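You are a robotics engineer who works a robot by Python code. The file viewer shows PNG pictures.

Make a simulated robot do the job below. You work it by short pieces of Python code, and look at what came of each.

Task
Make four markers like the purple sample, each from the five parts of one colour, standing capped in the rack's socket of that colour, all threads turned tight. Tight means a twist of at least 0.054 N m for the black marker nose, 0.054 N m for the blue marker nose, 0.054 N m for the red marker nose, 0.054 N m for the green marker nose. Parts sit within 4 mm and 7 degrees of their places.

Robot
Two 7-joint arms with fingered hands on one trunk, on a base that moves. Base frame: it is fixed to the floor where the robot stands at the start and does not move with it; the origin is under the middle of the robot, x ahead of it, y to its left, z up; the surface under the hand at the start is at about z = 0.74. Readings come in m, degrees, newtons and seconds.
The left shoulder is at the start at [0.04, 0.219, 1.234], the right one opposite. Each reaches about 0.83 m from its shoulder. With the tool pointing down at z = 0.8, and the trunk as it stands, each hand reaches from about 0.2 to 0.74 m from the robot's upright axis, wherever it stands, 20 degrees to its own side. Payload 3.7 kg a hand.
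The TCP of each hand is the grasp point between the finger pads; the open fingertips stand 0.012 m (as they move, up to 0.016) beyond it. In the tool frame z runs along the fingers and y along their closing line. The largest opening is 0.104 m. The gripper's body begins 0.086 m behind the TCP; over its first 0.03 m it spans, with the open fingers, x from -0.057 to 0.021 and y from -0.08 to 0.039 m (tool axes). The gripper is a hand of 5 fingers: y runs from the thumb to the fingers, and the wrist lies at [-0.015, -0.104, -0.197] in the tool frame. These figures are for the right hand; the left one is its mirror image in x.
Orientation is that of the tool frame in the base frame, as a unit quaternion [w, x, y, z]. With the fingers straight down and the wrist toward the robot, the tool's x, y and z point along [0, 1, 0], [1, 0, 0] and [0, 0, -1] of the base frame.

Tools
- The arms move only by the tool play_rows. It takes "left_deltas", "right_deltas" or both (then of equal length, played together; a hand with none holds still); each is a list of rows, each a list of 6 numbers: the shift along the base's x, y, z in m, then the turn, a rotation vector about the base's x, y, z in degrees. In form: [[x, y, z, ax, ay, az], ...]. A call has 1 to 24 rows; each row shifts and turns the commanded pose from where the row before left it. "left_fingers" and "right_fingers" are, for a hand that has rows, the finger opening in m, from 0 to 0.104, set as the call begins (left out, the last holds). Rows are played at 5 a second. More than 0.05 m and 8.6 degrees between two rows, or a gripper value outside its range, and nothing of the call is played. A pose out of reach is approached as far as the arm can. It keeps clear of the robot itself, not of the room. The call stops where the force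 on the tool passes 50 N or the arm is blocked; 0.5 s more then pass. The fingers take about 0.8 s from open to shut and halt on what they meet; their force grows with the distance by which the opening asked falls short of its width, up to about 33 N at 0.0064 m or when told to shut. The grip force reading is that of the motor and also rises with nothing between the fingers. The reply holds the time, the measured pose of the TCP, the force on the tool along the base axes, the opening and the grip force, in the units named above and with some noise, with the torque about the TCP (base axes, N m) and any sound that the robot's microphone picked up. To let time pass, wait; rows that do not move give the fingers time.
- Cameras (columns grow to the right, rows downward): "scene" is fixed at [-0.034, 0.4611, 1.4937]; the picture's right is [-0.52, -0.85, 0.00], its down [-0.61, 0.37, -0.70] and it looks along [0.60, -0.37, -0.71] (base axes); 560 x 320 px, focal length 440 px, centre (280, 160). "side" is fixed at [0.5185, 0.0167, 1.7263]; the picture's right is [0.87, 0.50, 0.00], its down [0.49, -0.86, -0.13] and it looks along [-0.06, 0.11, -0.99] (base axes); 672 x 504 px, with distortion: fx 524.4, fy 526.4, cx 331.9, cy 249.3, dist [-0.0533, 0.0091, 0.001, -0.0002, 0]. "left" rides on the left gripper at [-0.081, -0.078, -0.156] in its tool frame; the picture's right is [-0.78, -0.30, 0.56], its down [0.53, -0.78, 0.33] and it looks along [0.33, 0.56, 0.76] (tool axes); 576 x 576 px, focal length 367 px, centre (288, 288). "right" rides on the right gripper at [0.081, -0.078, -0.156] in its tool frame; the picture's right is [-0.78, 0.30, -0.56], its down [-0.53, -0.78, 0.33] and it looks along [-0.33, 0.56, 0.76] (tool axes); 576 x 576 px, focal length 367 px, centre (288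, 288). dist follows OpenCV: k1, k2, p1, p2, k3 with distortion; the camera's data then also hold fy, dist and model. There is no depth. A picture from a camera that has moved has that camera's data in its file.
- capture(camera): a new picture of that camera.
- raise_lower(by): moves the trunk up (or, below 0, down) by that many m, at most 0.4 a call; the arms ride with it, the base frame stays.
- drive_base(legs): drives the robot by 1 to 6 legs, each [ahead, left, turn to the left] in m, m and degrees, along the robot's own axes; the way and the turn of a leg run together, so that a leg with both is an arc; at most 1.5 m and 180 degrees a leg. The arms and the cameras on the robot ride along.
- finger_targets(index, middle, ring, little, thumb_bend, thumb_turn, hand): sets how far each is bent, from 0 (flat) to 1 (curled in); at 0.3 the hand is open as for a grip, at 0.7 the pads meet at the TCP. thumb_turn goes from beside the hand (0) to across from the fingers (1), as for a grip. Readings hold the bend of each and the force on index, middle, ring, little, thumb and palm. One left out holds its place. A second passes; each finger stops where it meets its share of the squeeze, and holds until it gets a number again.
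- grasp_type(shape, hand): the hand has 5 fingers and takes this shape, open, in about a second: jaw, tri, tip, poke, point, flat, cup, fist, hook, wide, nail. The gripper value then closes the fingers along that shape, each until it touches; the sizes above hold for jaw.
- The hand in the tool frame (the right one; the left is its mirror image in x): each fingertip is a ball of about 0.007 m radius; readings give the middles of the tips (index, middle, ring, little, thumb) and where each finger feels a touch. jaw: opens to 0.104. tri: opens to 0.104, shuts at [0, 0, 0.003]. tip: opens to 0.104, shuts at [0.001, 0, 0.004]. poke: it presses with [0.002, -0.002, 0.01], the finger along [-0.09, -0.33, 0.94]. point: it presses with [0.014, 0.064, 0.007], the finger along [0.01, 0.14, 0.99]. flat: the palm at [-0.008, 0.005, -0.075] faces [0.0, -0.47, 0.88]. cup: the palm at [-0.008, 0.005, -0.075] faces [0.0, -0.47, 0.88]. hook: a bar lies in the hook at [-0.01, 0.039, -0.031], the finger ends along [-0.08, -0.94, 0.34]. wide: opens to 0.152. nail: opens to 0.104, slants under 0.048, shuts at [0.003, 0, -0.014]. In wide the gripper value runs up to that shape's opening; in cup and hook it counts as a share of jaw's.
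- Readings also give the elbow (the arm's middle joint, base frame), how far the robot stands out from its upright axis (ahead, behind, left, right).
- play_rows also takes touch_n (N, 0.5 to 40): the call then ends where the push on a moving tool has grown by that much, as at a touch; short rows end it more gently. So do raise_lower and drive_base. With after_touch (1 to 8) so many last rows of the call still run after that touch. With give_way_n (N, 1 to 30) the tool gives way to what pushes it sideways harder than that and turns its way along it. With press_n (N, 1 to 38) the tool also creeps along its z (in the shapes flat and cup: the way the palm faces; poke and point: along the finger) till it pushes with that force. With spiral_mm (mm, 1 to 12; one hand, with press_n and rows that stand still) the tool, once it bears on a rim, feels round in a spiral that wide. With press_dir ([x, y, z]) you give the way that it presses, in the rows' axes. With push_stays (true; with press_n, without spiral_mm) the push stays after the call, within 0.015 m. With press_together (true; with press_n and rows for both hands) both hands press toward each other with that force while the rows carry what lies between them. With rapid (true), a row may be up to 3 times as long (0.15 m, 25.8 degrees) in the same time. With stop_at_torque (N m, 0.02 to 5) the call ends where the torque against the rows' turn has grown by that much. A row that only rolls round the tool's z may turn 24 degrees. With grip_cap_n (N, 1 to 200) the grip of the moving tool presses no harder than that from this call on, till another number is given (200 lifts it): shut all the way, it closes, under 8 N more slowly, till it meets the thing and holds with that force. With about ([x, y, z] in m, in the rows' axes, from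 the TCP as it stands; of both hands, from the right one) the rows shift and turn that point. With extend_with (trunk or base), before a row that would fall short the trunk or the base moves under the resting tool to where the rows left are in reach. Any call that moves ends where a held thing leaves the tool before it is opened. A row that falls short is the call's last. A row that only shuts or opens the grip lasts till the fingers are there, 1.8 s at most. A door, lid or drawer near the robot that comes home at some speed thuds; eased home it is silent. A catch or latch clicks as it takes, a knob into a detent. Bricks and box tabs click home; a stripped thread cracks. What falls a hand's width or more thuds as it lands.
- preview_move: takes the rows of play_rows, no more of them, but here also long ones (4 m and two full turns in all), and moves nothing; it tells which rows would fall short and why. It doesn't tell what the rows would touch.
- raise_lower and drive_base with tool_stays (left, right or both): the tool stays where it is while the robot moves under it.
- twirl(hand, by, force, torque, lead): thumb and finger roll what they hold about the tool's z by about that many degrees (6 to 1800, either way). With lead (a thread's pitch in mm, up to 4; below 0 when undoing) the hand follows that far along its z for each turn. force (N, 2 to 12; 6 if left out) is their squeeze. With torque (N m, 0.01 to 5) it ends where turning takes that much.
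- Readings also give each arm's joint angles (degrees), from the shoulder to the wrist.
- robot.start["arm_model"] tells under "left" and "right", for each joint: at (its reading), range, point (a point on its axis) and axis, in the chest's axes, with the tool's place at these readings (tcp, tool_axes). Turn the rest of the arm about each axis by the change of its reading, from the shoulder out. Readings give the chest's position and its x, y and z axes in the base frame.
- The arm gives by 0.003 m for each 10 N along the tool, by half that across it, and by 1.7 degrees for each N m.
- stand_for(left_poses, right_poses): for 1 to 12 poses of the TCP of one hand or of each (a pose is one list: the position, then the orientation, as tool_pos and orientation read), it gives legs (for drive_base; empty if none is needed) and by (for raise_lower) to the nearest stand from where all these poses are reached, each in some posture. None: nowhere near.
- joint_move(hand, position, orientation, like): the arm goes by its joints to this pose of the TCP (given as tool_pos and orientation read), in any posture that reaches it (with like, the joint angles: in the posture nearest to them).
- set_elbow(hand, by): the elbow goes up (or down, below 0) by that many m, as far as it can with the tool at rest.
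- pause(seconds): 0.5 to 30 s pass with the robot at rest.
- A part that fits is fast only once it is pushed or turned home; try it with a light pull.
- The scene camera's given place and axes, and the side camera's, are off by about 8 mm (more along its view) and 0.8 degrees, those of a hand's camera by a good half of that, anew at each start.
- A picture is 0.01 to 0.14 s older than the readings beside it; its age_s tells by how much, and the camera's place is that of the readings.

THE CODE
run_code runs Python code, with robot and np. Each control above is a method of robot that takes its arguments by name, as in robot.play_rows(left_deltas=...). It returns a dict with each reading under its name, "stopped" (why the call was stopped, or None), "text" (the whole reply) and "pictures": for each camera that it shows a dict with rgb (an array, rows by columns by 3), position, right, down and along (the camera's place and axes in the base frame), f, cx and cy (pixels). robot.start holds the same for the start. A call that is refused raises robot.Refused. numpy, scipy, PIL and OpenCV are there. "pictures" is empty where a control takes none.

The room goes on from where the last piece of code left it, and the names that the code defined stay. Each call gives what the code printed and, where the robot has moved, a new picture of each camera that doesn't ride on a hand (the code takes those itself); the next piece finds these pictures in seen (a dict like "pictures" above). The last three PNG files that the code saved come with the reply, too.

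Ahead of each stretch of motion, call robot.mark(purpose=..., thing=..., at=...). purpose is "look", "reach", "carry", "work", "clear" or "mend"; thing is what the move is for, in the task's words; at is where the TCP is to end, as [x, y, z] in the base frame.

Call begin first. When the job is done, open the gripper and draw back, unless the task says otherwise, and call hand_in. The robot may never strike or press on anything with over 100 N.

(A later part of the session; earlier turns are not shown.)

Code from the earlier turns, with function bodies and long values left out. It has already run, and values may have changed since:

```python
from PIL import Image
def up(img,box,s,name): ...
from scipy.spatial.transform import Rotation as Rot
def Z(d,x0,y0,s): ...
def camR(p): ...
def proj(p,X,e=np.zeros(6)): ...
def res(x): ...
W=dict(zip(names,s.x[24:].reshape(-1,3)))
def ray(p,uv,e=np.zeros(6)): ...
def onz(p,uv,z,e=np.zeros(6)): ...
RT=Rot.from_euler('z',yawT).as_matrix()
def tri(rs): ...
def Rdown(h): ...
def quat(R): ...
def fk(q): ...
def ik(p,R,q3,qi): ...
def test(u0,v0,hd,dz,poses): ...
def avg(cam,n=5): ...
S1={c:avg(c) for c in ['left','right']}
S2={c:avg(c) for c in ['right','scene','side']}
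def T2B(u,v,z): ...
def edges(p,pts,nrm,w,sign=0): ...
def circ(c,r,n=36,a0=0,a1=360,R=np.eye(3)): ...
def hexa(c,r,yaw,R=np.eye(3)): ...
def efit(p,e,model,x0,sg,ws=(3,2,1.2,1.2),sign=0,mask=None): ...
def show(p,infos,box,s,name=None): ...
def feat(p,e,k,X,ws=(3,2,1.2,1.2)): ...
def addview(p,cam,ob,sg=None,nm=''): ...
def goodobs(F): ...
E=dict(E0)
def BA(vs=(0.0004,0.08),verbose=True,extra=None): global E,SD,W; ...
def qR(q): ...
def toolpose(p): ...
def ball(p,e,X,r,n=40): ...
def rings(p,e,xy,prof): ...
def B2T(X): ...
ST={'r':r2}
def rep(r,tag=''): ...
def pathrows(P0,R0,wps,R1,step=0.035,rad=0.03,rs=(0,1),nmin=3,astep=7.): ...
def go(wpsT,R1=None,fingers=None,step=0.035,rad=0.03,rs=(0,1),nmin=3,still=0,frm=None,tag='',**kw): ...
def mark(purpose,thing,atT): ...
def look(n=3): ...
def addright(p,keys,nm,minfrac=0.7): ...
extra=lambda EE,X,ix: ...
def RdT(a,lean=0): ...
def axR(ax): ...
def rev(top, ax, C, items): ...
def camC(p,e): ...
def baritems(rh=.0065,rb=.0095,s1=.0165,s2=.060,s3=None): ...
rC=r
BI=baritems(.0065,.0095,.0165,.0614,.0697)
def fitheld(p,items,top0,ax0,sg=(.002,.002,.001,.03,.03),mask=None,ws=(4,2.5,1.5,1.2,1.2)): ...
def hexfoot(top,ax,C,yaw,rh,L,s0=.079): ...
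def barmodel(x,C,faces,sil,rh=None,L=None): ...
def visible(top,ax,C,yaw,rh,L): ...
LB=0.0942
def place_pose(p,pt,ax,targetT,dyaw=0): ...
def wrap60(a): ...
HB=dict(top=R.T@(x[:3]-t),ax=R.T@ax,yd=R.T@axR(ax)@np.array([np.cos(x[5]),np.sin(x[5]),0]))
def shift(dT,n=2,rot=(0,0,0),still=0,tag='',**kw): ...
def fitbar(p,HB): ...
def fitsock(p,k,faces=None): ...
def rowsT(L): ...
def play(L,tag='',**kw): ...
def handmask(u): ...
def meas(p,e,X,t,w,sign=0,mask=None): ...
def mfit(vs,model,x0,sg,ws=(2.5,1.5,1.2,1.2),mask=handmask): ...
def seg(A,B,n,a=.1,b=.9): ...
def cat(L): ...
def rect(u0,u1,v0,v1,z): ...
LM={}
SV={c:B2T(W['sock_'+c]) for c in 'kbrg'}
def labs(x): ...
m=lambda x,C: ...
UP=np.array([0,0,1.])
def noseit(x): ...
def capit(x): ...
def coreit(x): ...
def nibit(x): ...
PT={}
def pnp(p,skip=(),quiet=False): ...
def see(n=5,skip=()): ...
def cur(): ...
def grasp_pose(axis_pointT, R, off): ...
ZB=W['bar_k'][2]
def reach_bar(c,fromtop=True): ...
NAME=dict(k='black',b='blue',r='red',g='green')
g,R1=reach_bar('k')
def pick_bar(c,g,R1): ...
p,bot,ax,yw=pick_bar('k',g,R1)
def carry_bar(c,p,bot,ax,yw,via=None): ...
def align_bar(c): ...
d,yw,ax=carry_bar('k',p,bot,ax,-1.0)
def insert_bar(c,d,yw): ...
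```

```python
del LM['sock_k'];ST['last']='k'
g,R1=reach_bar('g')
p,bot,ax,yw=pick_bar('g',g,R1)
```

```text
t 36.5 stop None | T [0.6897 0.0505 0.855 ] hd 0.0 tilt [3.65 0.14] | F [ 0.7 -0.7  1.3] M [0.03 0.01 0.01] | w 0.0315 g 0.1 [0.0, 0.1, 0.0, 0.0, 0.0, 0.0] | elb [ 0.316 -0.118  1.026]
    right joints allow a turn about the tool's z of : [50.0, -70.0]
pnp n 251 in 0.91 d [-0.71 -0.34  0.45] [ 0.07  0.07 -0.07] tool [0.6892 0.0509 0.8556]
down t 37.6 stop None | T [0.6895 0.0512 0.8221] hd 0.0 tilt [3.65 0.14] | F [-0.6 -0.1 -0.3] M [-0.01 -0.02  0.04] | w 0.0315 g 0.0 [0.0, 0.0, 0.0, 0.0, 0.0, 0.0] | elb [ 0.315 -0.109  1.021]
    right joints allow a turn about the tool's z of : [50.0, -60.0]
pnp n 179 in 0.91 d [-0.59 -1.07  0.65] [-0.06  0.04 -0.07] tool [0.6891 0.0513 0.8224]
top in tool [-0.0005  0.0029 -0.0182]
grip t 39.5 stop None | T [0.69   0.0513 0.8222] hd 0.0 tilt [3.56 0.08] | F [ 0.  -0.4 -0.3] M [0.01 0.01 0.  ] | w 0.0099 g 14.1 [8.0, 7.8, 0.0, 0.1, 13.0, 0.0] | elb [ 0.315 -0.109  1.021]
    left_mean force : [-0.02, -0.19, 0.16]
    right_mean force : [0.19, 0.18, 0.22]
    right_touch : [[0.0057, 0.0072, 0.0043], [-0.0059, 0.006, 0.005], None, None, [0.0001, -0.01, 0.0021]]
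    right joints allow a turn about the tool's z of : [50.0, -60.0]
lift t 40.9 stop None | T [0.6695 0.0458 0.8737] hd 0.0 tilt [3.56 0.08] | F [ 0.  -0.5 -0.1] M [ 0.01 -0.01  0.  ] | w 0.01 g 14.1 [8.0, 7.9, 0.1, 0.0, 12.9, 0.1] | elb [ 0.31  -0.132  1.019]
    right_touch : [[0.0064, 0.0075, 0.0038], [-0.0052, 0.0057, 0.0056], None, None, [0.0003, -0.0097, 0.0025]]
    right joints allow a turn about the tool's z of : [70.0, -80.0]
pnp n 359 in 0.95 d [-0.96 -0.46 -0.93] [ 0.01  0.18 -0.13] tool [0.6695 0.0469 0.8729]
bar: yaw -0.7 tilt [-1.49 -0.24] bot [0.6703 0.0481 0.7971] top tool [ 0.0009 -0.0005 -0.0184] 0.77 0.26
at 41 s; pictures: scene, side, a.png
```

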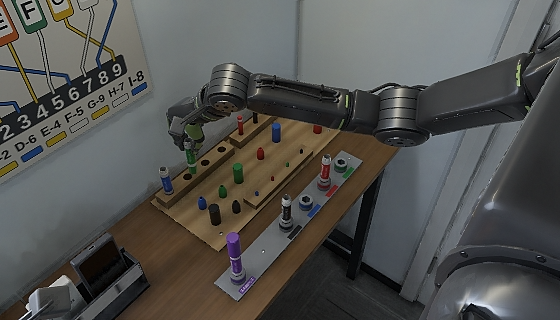

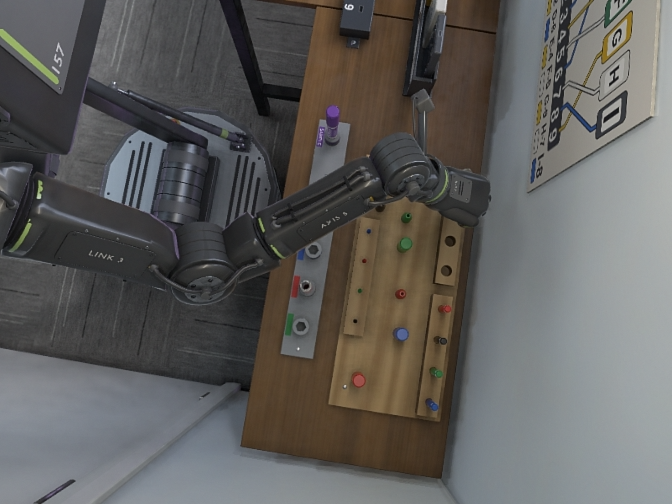

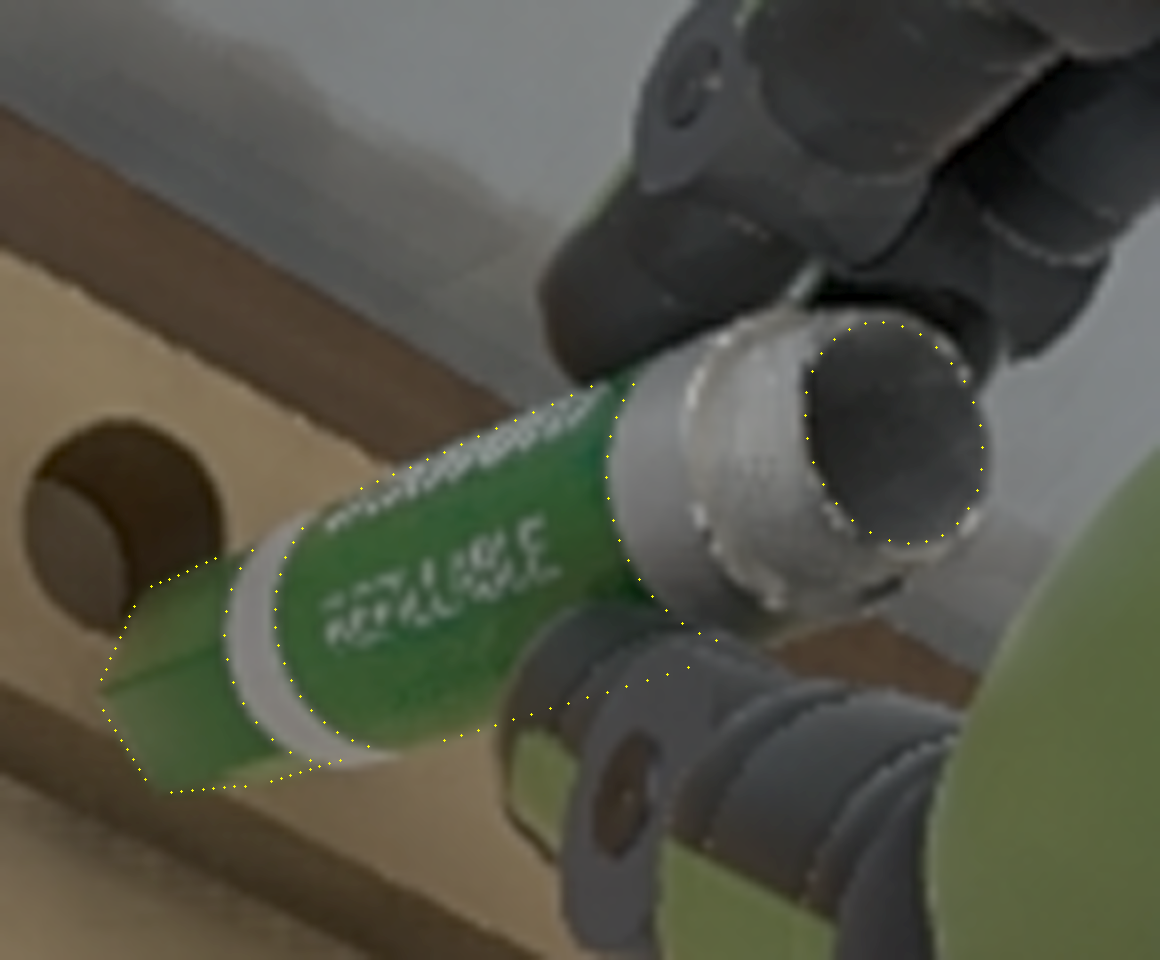

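```python
print(ST['r']['right_joint angles'],ST['r']['chest position'],ST['r']['trunk travel left (down, up)'])
def simpath(r,wps,R1,n=60):
    q=np.array(r['right_joint angles'],float);Rc=np.array(r['chest axes']).T;c=np.array(r['chest position'])
    p0,Rr,_=fk(q);rows=pathrows(c+Rc@p0,Rc@Rr,[RT@np.array(w) for w in wps],R1);out=[]
    for row in rows:
        for _ in range(4):
            a,b,_p=fk(q);J=np.zeros((6,7))
            for i in range(7):
                dq=np.zeros(7);dq[i]=0.01;a2,b2,_=fk(q+dq);J[:3,i]=(a2-a)/0.01;J[3:,i]=Rot.from_matrix(b2@b.T).as_rotvec()/0.01
            q=q+np.linalg.pinv(J)@np.concatenate([Rc.T@np.array(row[:3]),Rc.T@np.radians(row[3:])])/4
        out.append(B2T(c+Rc@fk(q)[2][3]))
    return q,np.array(out)
q,o=simpath(rC,[[0.476,-0.122,0.87],[0.4461,-0.1297,0.8487]],RdT(2,2));print('model red',q.round(1),o[-1],'(was 0.114 -0.333 1.011)')
q,o=simpath(ST['r'],[[0.61,-0.01,0.884],[0.466,-0.19,0.87],[0.4461,-0.2,0.846]],RdT(0,2));print('model green',q.round(1),o[-1],o[:,1].min())
sd=S2['side'];up(sd['rgb'],(0,330,280,504),4,'a.png')
for uv in [(2,350),(120,368),(238,386)]: print(uv,B2T(onz(sd,uv,0.0,E['side'])))
up(S1['scene']['rgb'],(380,0,560,320),4,'b.png')
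```

```text
[44.4, 7.2, -40.4, 70.9, 8.1, -69.4, 38.2] [-0.005, 0.1177, 1.2336] [-0.471, 0.0]
model red [  3.4  47.2 -26.4 124.5  17.6 -69.8  43.3] [ 0.1122 -0.3358  1.0118] (was 0.114 -0.333 1.011)
model green [ -5.4  55.1 -15.6 121.3  25.2 -60.3  40.2] [ 0.0835 -0.3658  1.0472] -0.3657699170233518
(2, 350) [-0.5515 -0.4614  0.    ]
(120, 368) [-0.1501 -0.4515  0.    ]
(238, 386) [ 0.2389 -0.4441  0.    ]
at 41 s; pictures: a.png, b.png
```

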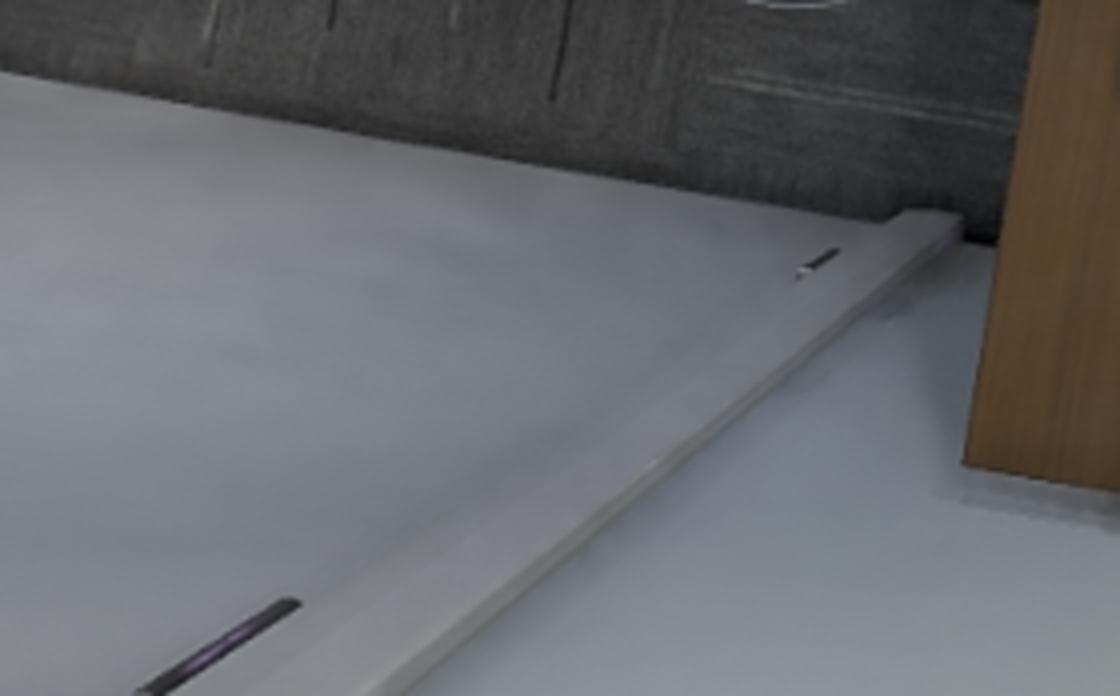

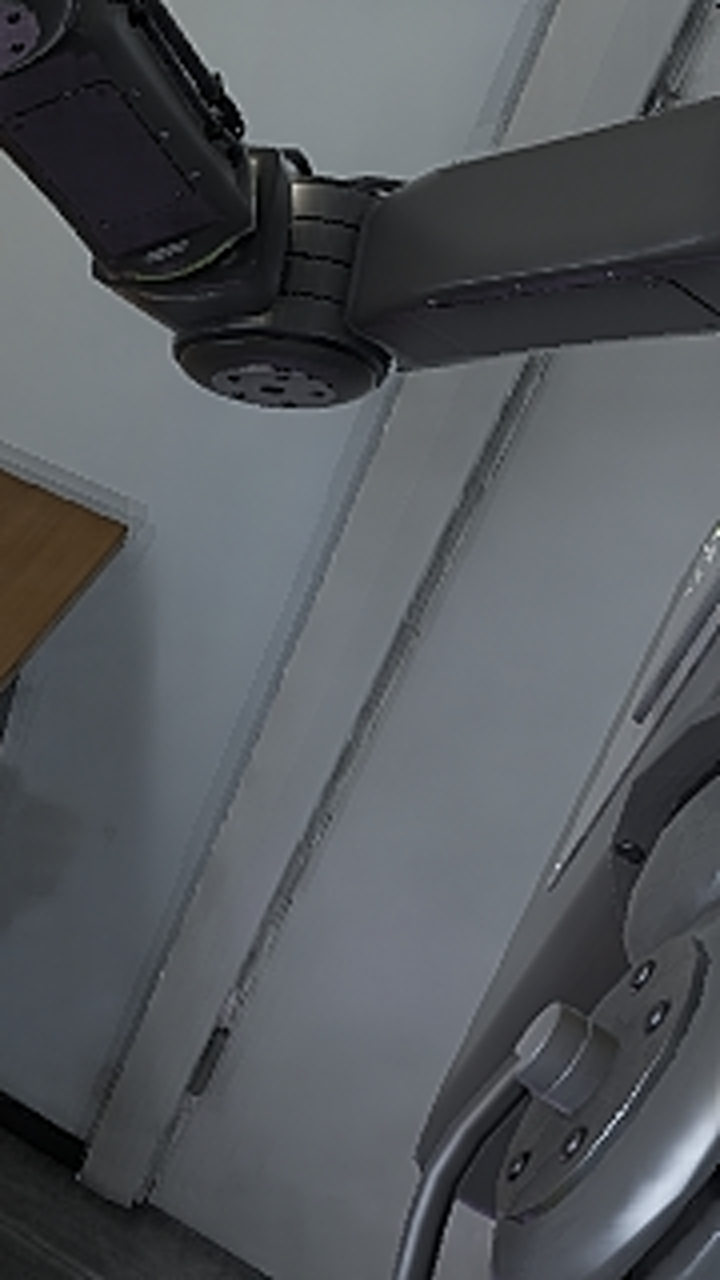

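```python
mark('carry','green marker barrel',[SV['g'][0],SV['g'][1],0.824])
r=rep(robot.set_elbow(hand='right',by=-0.018),'elbow')
q,o=simpath(ST['r'],[[0.61,-0.01,0.884],[0.466,-0.19,0.87],[0.4461,-0.2,0.846]],RdT(0,2));print('model green',q.round(1),o[-1],o[:,1].min())
q,o=simpath(ST['r'],[[0.61,0.04,0.9],[0.4461,0.01,0.90]],RdT(0,0));print('model black high',q.round(1),o[-1])
p=see(4);bot,ax,yw,inf=fitbar(p,HB)
def carry_bar(c,p,bot,ax,yw,via=None):
    sk=B2T(W['sock_'+c]);P1,R1=place_pose(p,bot,ax,sk+[0,0,0.003],-yw)
    t=B2T(toolpose(p)[0])
    mark('carry',NAME[c]+' marker barrel',P1-[0,0,0.023])
    wp=via or [t+(P1-t)*0.25]
    wp=[[w[0],w[1],0.884] for w in wp]+[[P1[0]+0.02,P1[1]+(t[1]-P1[1])*0.03,P1[2]+0.026],P1]
    r=go(wp,R1,rad=0.04,step=0.032,frm=toolpose(p),tag='carry');print('aim',P1)
    return align_bar(c)
d,yw,ax=carry_bar('g',p,bot,ax,yw)
```

```text
elbow t 41.9 stop None | T [0.6698 0.046  0.8741] hd -0.1 tilt [3.49 0.17] | F [-0.  -0.9 -0.7] M [0.01 0.03 0.  ] | w 0.01 g 14.2 [7.9, 7.8, 0.0, 0.0, 12.9, 0.0] | elb [ 0.3   -0.106  1.005]
    right_touch : [[0.0052, 0.0075, 0.0033], [-0.0042, 0.0066, 0.0049], None, None, [0.0005, -0.0099, 0.0028]]
model green [ -9.1  39.9  -2.8 121.2  24.5 -67.1  23.6] [ 0.0621 -0.312   0.9905] -0.31200008851173333
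model black high [ 13.1  14.8 -32.8 126.1  -1.7 -98.6  36. ] [ 0.166  -0.1779  0.9368]
pnp n 358 in 0.92 d [-0.82 -0.44 -0.98] [ 0.01  0.16 -0.13] tool [0.6697 0.0471 0.8734]
bar: yaw -0.5 tilt [-1.41 -0.3 ] bot [0.6705 0.0484 0.7975] top tool [ 0.0008 -0.0004 -0.0184] 0.79 0.26
carry t 45.8 stop None | T [ 0.4485 -0.2013  0.8454] hd 0.5 tilt [ 2.42 -0.28] | F [-0.1 -1.4  0.2] M [0.01 0.01 0.01] | w 0.0096 g 13.9 [5.8, 7.1, 0.0, 0.0, 11.8, 0.0] | elb [ 0.072 -0.341  1.018]
    right_touch : [[0.0072, 0.0065, 0.0044], [-0.0053, 0.0054, 0.0034], None, None, [-0.0005, -0.0104, 0.0024]]
    right joints allow a turn about the tool's z of : [110.0, -210.0]
aim [ 0.4479 -0.2012  0.8454]
pnp n 662 in 0.95 d [ 0.93 -0.36  1.31] [ 0.03  0.02 -0.09] tool [ 0.4479 -0.2014  0.8451]
bar: yaw 1.9 tilt [-0.01  0.67] bot [ 0.4468 -0.2011  0.7692] top tool [ 0.0014 -0.0003 -0.0184] 0.87 0.24
to socket [-0.0743  0.7856 -2.6694]
sock_g [ 0.0001 -0.0003  0.    ] 0.78
at 46 s; pictures: scene, side, a.png
```

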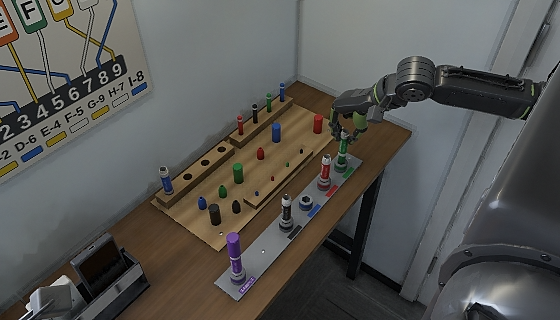

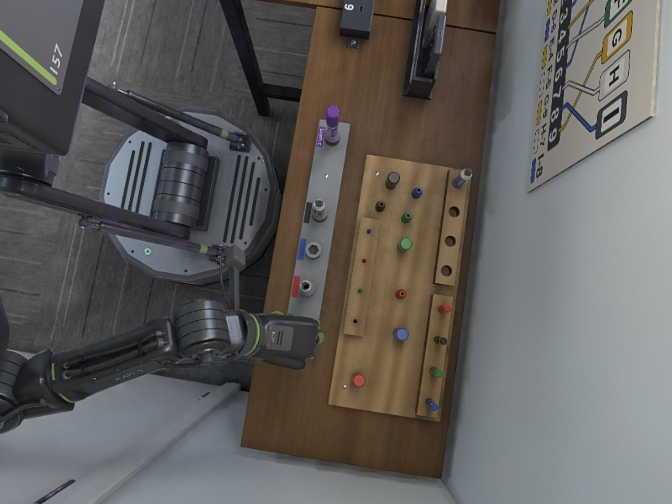

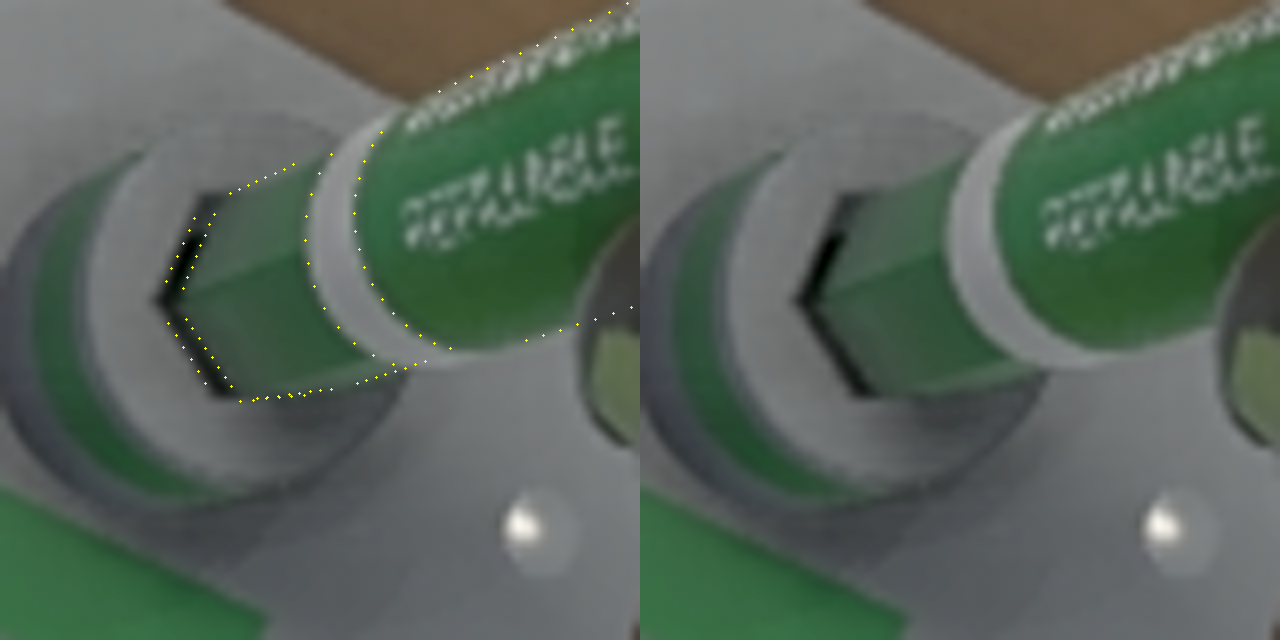

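```python
d[1]=0.0006;d[0]=0
dep=insert_bar('g',d,1.0)
if dep>0.018:
    del LM['sock_g'];ST['last']='g'
    P0,R0=cur();print(robot.preview_move(right_deltas=pathrows(P0,R0,[RT@np.array([.45,-.2,.874]),RT@np.array([.689,.106,.874]),RT@np.array([.689,.106,.823])],RdT(0,3.5)))['text'])
```

```text
insert t 48.5 stop stopped in row 10 (right hand): the force on the tool changed by as much as was asked; the commanded pose now lies on the row's line, as far along as the tool got | T [ 0.447  -0.1988  0.8226] hd -0.6 tilt [2.07 0.02] | F [ 0.6 -0.2  1.4] M [ 0.01 -0.07  0.01] | w 0.0099 g 13.9 [8.1, 8.9, 0.0, 0.0, 13.6, 0.2] | elb [ 0.064 -0.333  1.008]
    right_touch : [[0.0059, 0.0066, 0.0041], [-0.0052, 0.0057, 0.007], None, None, [0.0, -0.0089, 0.0029]]
    right joints allow a turn about the tool's z of : [110.0, -210.0]
    stopped in row 10 (right hand) : the force on the tool changed by as much as was asked; the commanded pose now lies on the row's line, as far along as the tool got
pnp n 641 in 0.96 d [-0.22  0.42  1.75] [-0.04  0.01  0.  ] tool [ 0.4472 -0.2006  0.8223]
depth mm 20.095450348181053
every row is in reach
right fingertips at the last pose, as now bent (base frame): [[0.612, 0.36, 0.819], [0.616, 0.344, 0.819], [0.606, 0.322, 0.888], [0.609, 0.31, 0.893], [0.592, 0.343, 0.82]]
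at 49 s; pictures: scene, side, a.png
```

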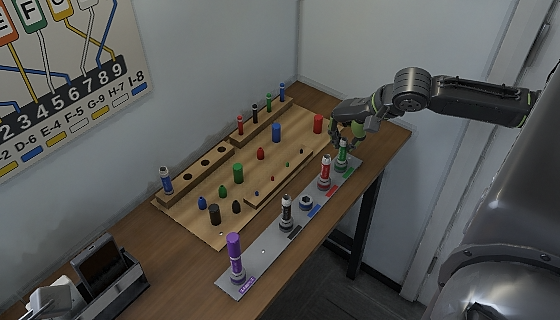

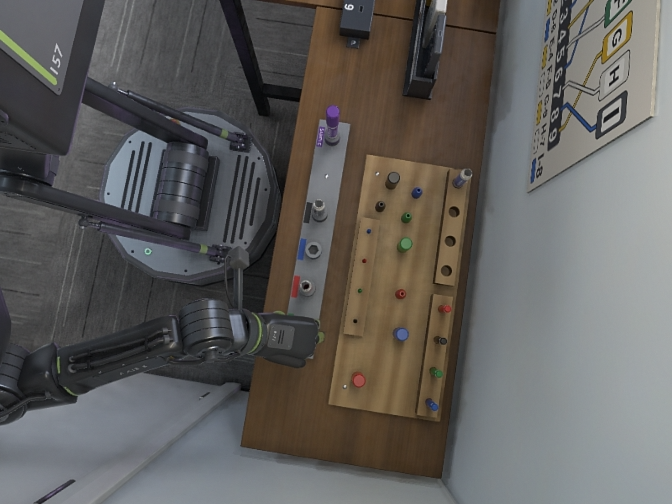

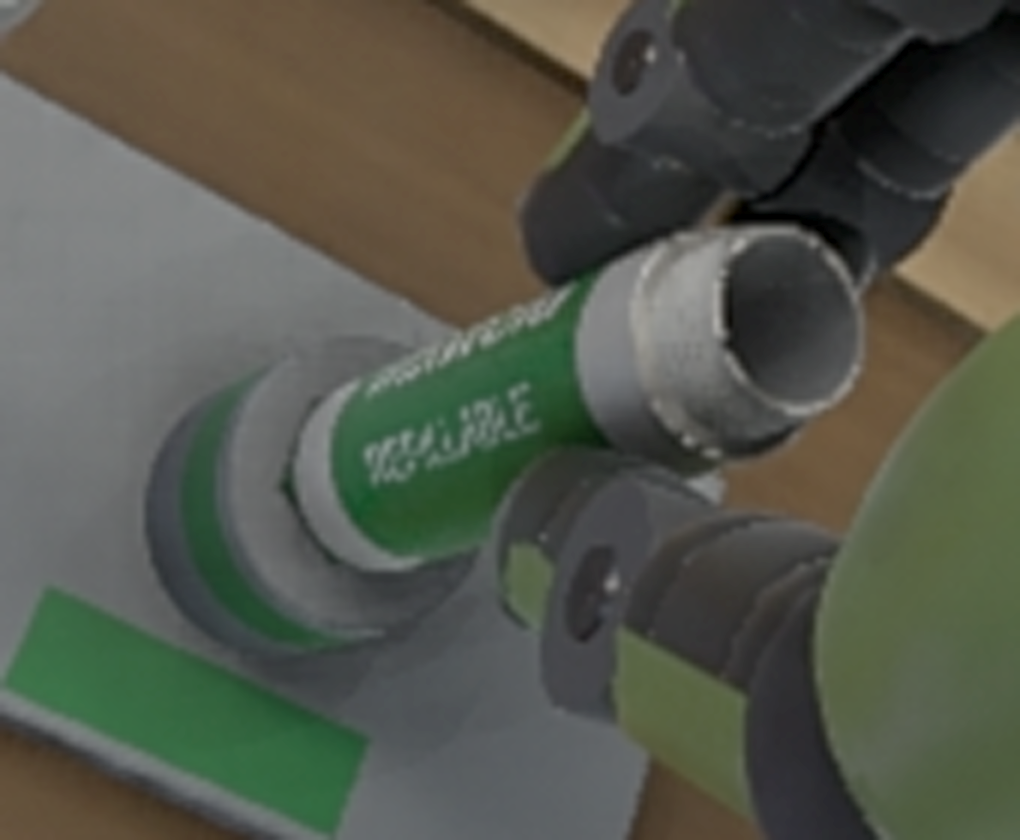

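```python
g,R1=reach_bar('b')
p,bot,ax,yw=pick_bar('b',g,R1)
import shutil;shutil.copy('a.png','b.png')
assert abs(yw)<8
d,yw,ax=carry_bar('b',p,bot,ax,yw+1)
```

```text
t 54.2 stop None | T [0.6897 0.1054 0.8554] hd 0.1 tilt [ 3.4 -0.3] | F [-0.4 -0.  -1.2] M [ 0.01  0.02 -0.01] | w 0.0303 g 0.1 [0.0, 0.0, 0.1, 0.0, 0.0, 0.0] | elb [ 0.333 -0.085  1.045]
    right joints allow a turn about the tool's z of : [40.0, -60.0]
pnp n 148 in 0.94 d [-1.1   0.56  0.01] [-0.02  0.05 -0.21] tool [0.6889 0.1058 0.8556]
down t 55.2 stop None | T [0.6881 0.1071 0.8237] hd -0.0 tilt [ 3.5  -0.24] | F [ 0.2 -1.1 -0.5] M [-0.02 -0.03  0.02] | w 0.0303 g 0.0 [0.1, 0.0, 0.0, 0.0, 0.1, 0.0] | elb [ 0.34  -0.081  1.047]
    right joints allow a turn about the tool's z of : [30.0, -50.0]
pnp n 102 in 0.95 d [-0.7   0.57  0.05] [-0.02 -0.   -0.07] tool [0.6888 0.1067 0.823 ]
top in tool [-0.0009  0.0028 -0.0176]
grip t 56.7 stop None | T [0.688  0.1068 0.8239] hd -0.0 tilt [ 3.5  -0.24] | F [ 0.  -0.4 -0.5] M [ 0.   -0.02  0.02] | w 0.0107 g 12.9 [5.5, 6.6, 0.1, 0.0, 10.6, 0.0] | elb [ 0.34  -0.081  1.047]
    left_mean force : [0.05, 0.12, 0.13]
    right_mean force : [0.16, -0.13, 0.13]
    right_touch : [[0.006, 0.0087, 0.0042], [-0.0049, 0.0063, 0.0043], None, None, [0.0005, -0.0092, 0.0026]]
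    right joints allow a turn about the tool's z of : [30.0, -50.0]
lift t 58.2 stop None | T [0.6677 0.1032 0.8729] hd -0.1 tilt [ 3.5  -0.25] | F [-0.7 -0.9 -0.5] M [-0.01 -0.03  0.03] | w 0.0096 g 14.0 [6.6, 6.6, 0.0, 0.0, 12.5, 0.1] | elb [ 0.334 -0.111  1.045]
    right_touch : [[0.0059, 0.007, 0.004], [-0.0059, 0.0063, 0.003], None, None, [0.0005, -0.008, 0.0031]]
    right joints allow a turn about the tool's z of : [50.0, -80.0]
pnp n 276 in 0.97 d [ 0.44 -0.33  0.02] [ 0.11  0.08 -0.01] tool [0.6679 0.1022 0.8728]
bar: yaw -3.7 tilt [-2.55  0.01] bot [0.6705 0.1021 0.7965] top tool [-0.0002 -0.0005 -0.0178] 0.75 0.25
carry t 61.1 stop None | T [ 0.448  -0.0608  0.849 ] hd 2.5 tilt [ 1.28 -0.21] | F [-0.2  0.4  0.3] M [-0.03  0.03 -0.04] | w 0.0108 g 13.8 [6.5, 7.4, 0.0, 0.0, 12.7, 0.1] | elb [ 0.173 -0.32   1.017]
    right_touch : [[0.006, 0.0072, 0.0041], [-0.0065, 0.0062, 0.0039], None, None, [-0.0002, -0.0091, 0.0026]]
    right joints allow a turn about the tool's z of : [80.0, -240.0]
aim [ 0.4471 -0.06    0.8459]
pnp n 525 in 0.98 d [-0.39 -0.13 -0.28] [-0.03 -0.05  0.03] tool [ 0.448  -0.0611  0.8483]
bar: yaw 0.7 tilt [ 1.39 -0.6 ] bot [ 0.4457 -0.0608  0.772 ] top tool [-0.0008  0.0003 -0.0178] 0.77 0.2
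to socket [ 0.614   0.6864 -5.399 ]
sock_b [ 0.0002 -0.0001  0.    ] 0.83
at 61 s; pictures: scene, side, b.png, a.png
```

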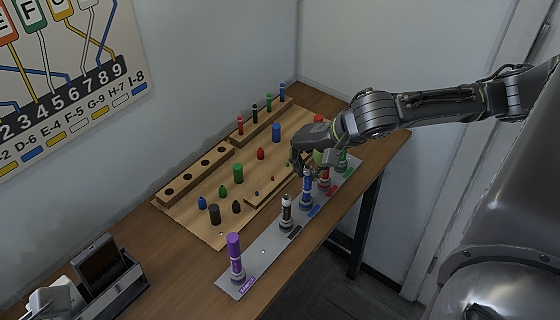

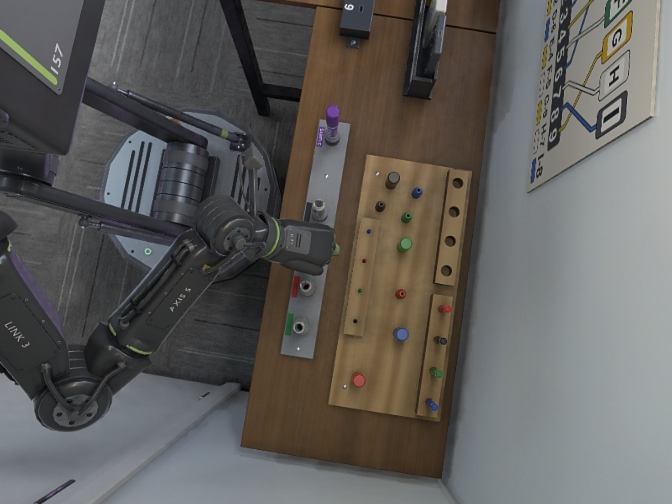

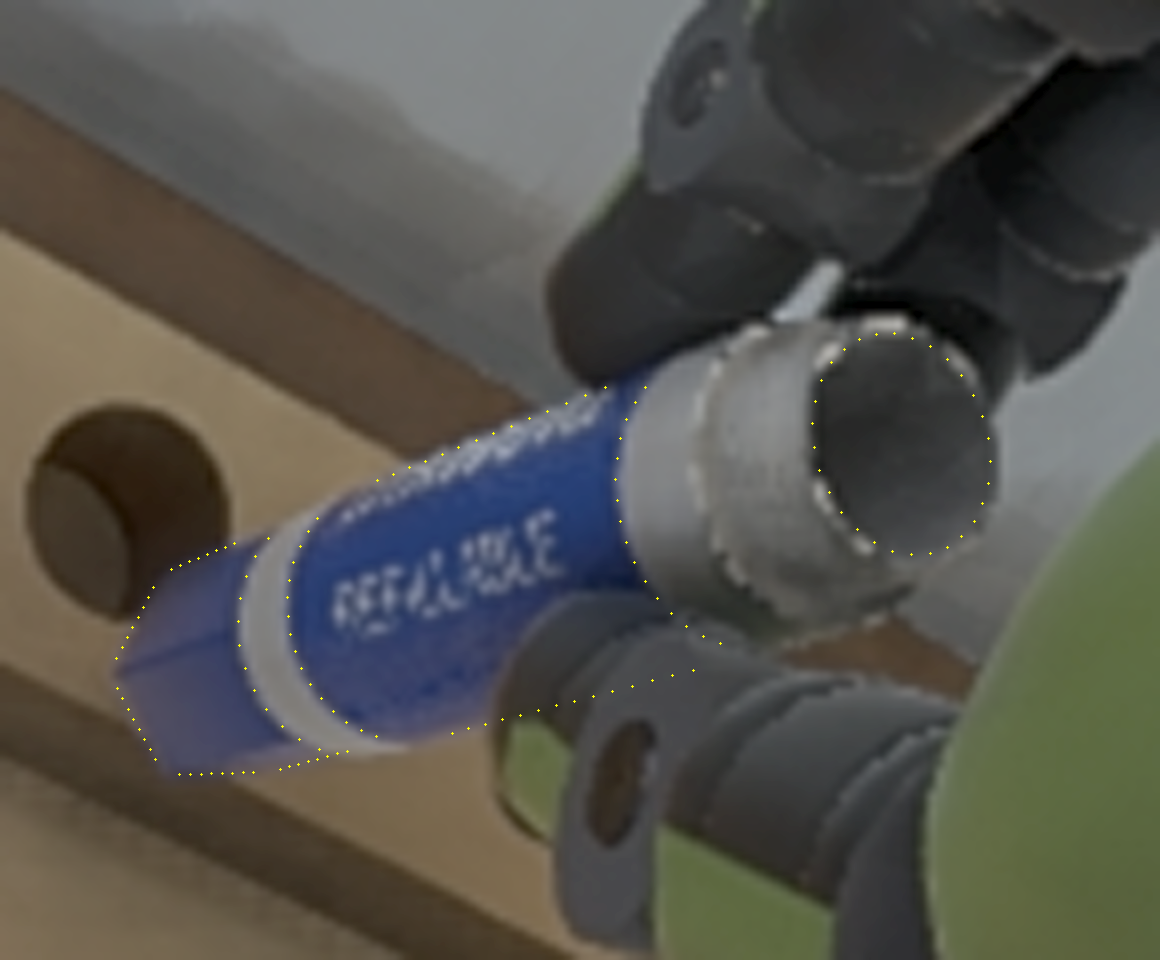

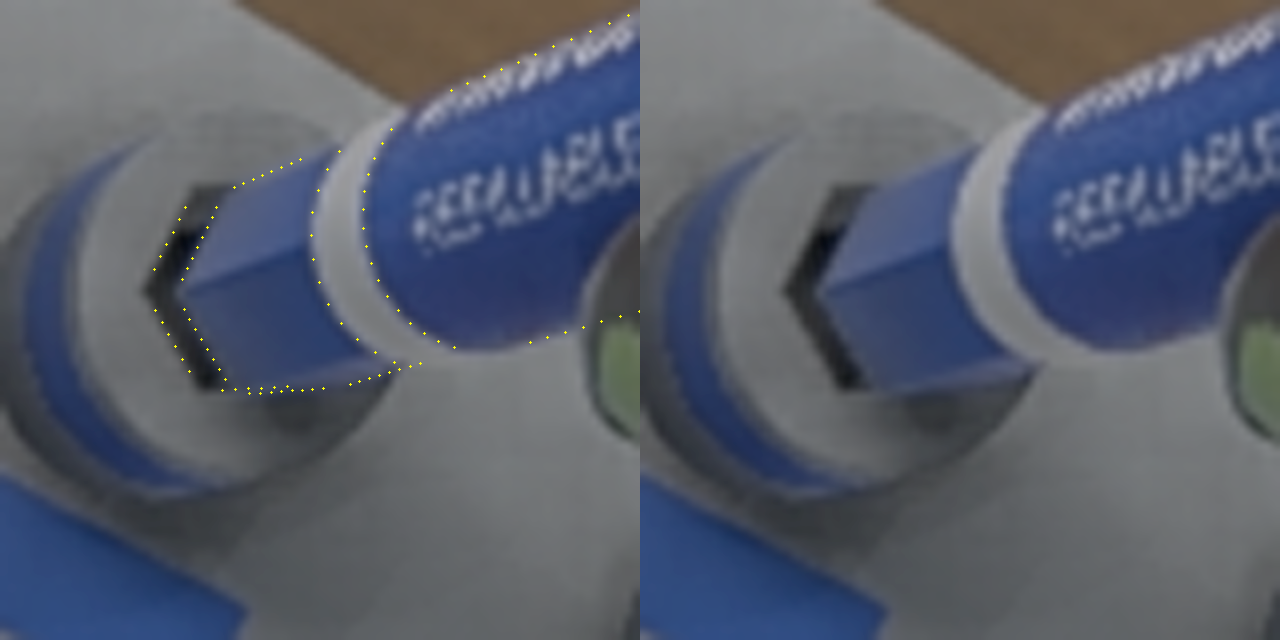

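```python
d,yw,ax=align_bar('b');p=ST['p'];t,R=toolpose(p)
bot=W['sock_b']-RT@d
P1,R1=place_pose(p,bot,ax,B2T(W['sock_b'])+[0,0,0.002],-yw*0.5)
dT=P1-B2T(t);rv=np.degrees(RT.T@Rot.from_matrix(R1@R.T).as_rotvec());print(dT,rv)
```

```text
pnp n 525 in 0.99 d [-0.38 -0.12 -0.28] [-0.03 -0.06  0.03] tool [ 0.448  -0.0611  0.8483]
bar: yaw 0.6 tilt [ 1.39 -0.6 ] bot [ 0.4457 -0.0609  0.772 ] top tool [-0.0008  0.0003 -0.0178] 0.77 0.2
to socket [ 0.6193  0.6988 -5.4035]
sock_b [ 0.0002 -0.0001  0.    ] 0.83
[-0.0012  0.0015 -0.0034] [-0.6004 -1.3923 -0.3023]
at 61 s; pictures: a.png
```

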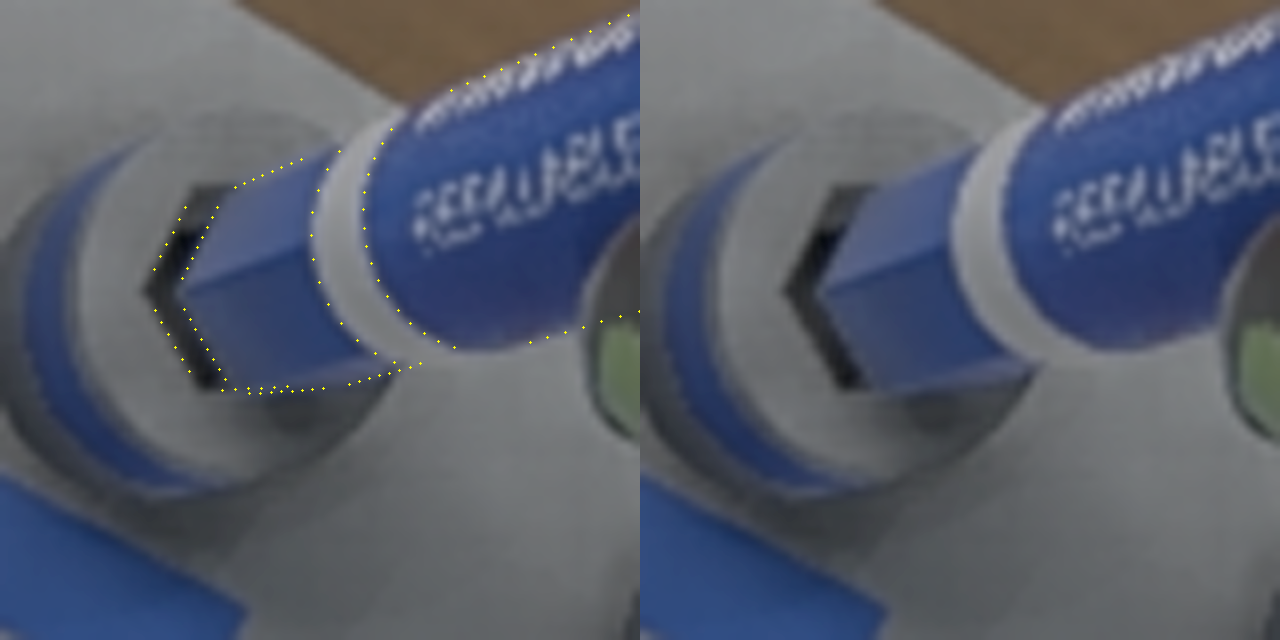

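```python
r=play([[dT[0]*0.35,dT[1]*0.35,-0.0012,*(rv/2)]]*2,'right it')
d,yw,ax=align_bar('b')
```

```text
right it t 61.7 stop None | T [ 0.4477 -0.0594  0.8455] hd 2.5 tilt [ 2.3  -0.46] | F [-0.5 -0.2  0.1] M [-0.   -0.01  0.03] | w 0.0108 g 13.7 [6.5, 7.3, 0.0, 0.0, 12.8, 0.0] | elb [ 0.169 -0.317  1.016]
    right_touch : [[0.0061, 0.0071, 0.0043], [-0.0064, 0.0057, 0.0036], None, None, [0.0, -0.009, 0.0022]]
    right joints allow a turn about the tool's z of : [80.0, -240.0]
pnp n 524 in 0.98 d [ 0.38 -0.44 -0.01] [-0.04 -0.01 -0.05] tool [ 0.4473 -0.0597  0.8455]
bar: yaw 5.0 tilt [ 0.38 -0.37] bot [ 0.4462 -0.0597  0.7692] top tool [-0.0008  0.0003 -0.0178] 0.79 0.23
to socket [ 0.0418 -0.4137 -2.6304]
sock_b [0.0001 0.0001 0.    ] 0.89
at 62 s; pictures: scene, side, a.png
```

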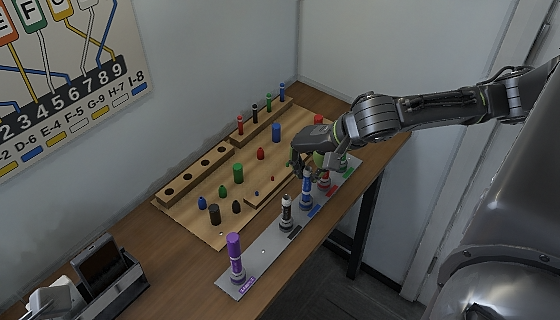

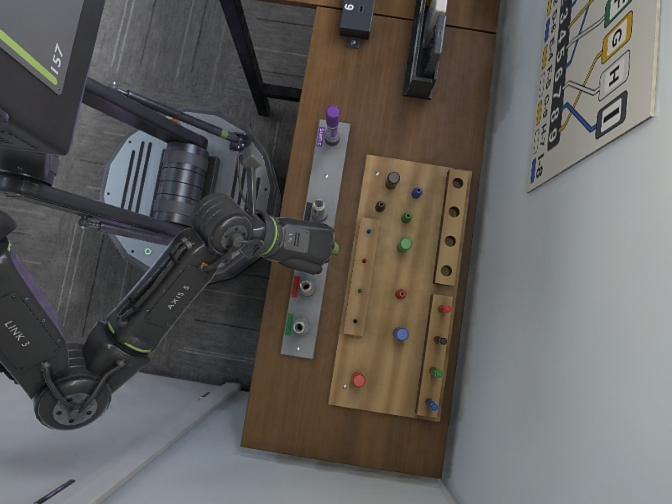

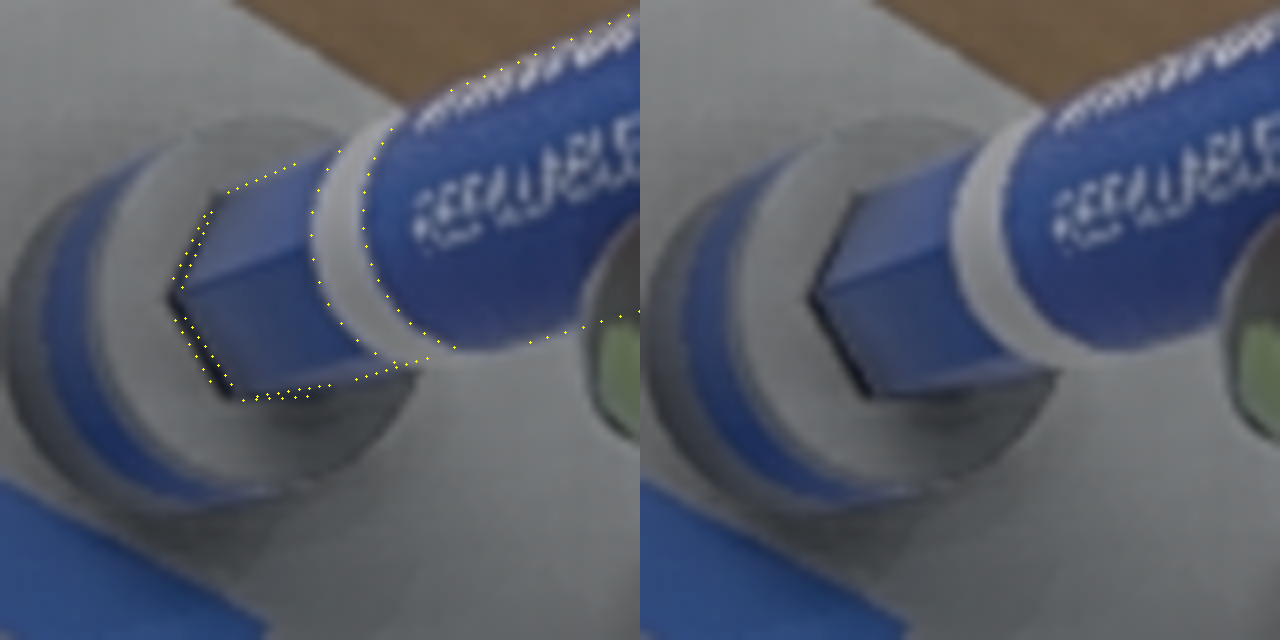

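```python
d[0]=0.0001;d[1]=-0.0003
dep=insert_bar('b',d,0.5)
```

```text
insert t 64.4 stop stopped in row 10 (right hand): the force on the tool changed by as much as was asked; the commanded pose now lies on the row's line, as far along as the tool got | T [ 0.4484 -0.0597  0.8226] hd 2.1 tilt [ 2.54 -1.  ] | F [-1.4 -0.4  1.3] M [-0.02  0.04 -0.01] | w 0.0107 g 14.1 [6.8, 7.4, 0.0, 0.0, 13.2, 0.0] | elb [ 0.163 -0.315  1.005]
    right_touch : [[0.0067, 0.0066, 0.0048], [-0.007, 0.0055, 0.0049], None, None, [0.0004, -0.0087, 0.0023]]
    right joints allow a turn about the tool's z of : [80.0, -240.0]
    stopped in row 10 (right hand) : the force on the tool changed by as much as was asked; the commanded pose now lies on the row's line, as far along as the tool got
pnp n 527 in 0.97 d [ 0.44  0.05 -0.09] [-0.02 -0.05 -0.05] tool [ 0.4478 -0.0601  0.8228]
depth mm 20.13553310740135
at 64 s; pictures: scene, side, a.png
```

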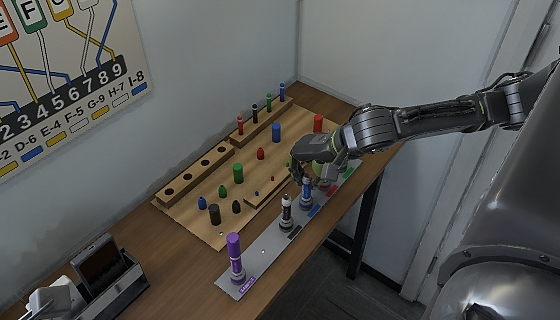

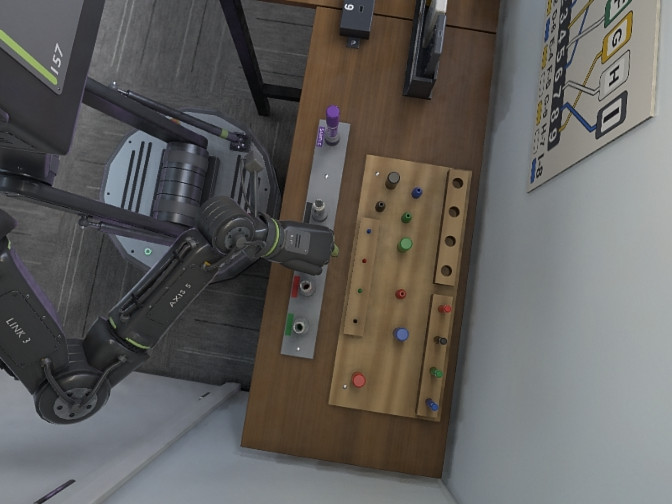

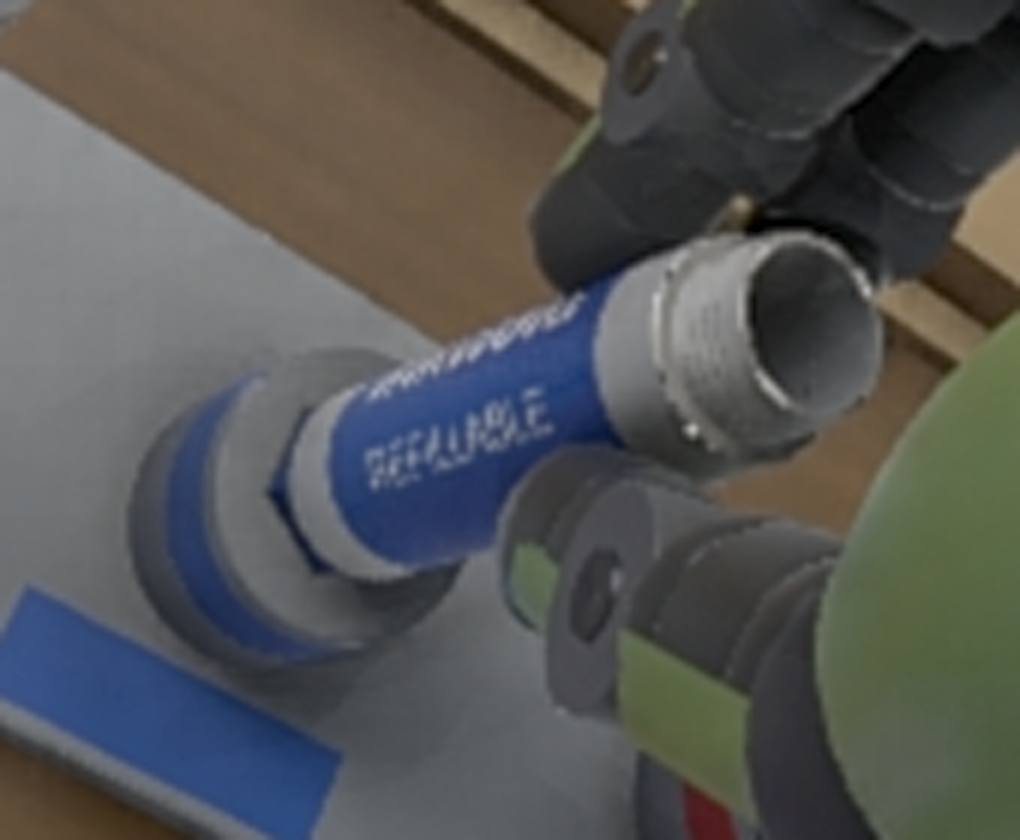

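```python
del LM['sock_b']
t,R=cur();tT=B2T(t)
mark('clear','blue marker barrel',[tT[0]+0.05,tT[1]-0.03,0.885])
rows=[[0]*6]+pathrows(t,R,[RT@np.array(w) for w in [[tT[0],tT[1],0.87],[tT[0]+0.06,tT[1]-0.055,0.888]]],RdT(0,2.5),0.03,0.02,(0.4,1))
r=rep(robot.play_rows(right_deltas=rows,right_fingers=0.032))
r=rep(robot.grasp_type(shape='tip',hand='right'));print(r['right_fingertips'],r['right_bend'])
p=see(5);up(p['rgb'],(0,0,576,576),2,'a.png')
def fitstand(p,c,z=None,items=None):
    C=camC(p,E['right']);sk=W['sock_'+c];it=items or BI
    def m(x):
        top=np.array([x[0],x[1],x[2]]);return rev(top,top-np.array([x[3],x[4],sk[2]-.01]),C,it)
    x,inf=efit(p,E['right'],m,[*sk[:2],z or ZB,*sk[:2]],[.002,.002,.001 if z is None else 1e-5,.0003,.0003],ws=(4,2.5,1.5,1.2),mask=handmask if z is None else None)
    print(c,'top-socket',(B2T(x[:3])-B2T(sk))*1e3,'foot',B2T([x[3]-sk[0],x[4]-sk[1],0])[:2]*1e3,round(inf['frac'],2));return x[:3],inf
for c in 'kb': fitstand(p,c)
```

```text
t 67.7 stop None | T [ 0.5065 -0.1154  0.8866] hd 0.2 tilt [2.35 0.22] | F [-0.5  0.1  0. ] M [-0.01 -0.01 -0.01] | w 0.0336 g 0.0 [0.0, 0.0, 0.0, 0.0, 0.0, 0.0] | elb [ 0.19  -0.338  1.042]
    right joints allow a turn about the tool's z of : [50.0, -220.0]
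 t 68.6 stop None | T [ 0.506  -0.1139  0.8878] hd 0.2 tilt [2.35 0.22] | F [ 0.1  0.5 -0.2] M [-0.02 -0.    0.02] | w 0.0963 g 0.0 [0.0, 0.0, 0.0, 0.1, 0.0, 0.0] | elb [ 0.19  -0.338  1.042]
[[0.0012, 0.058, 0.0016], [-0.0103, -0.0026, -0.0432], [-0.0257, -0.007, -0.0553], [-0.0362, -0.0078, -0.0625], [-0.0007, -0.0586, 0.0024]] [0.32, 0.9, 0.95, 0.96, 0.3, 0.98]
pnp n 551 in 0.99 d [-0.   -1.   -0.12] [ 0.    0.03 -0.  ] tool [ 0.506  -0.1148  0.8873]
k top-socket [ 0.      0.     74.2145] foot [0. 0.] 0.0
b top-socket [-0.1417  0.0766 76.2025] foot [-0.0845  0.0724] 0.84
at 69 s; pictures: scene, side, a.png
```

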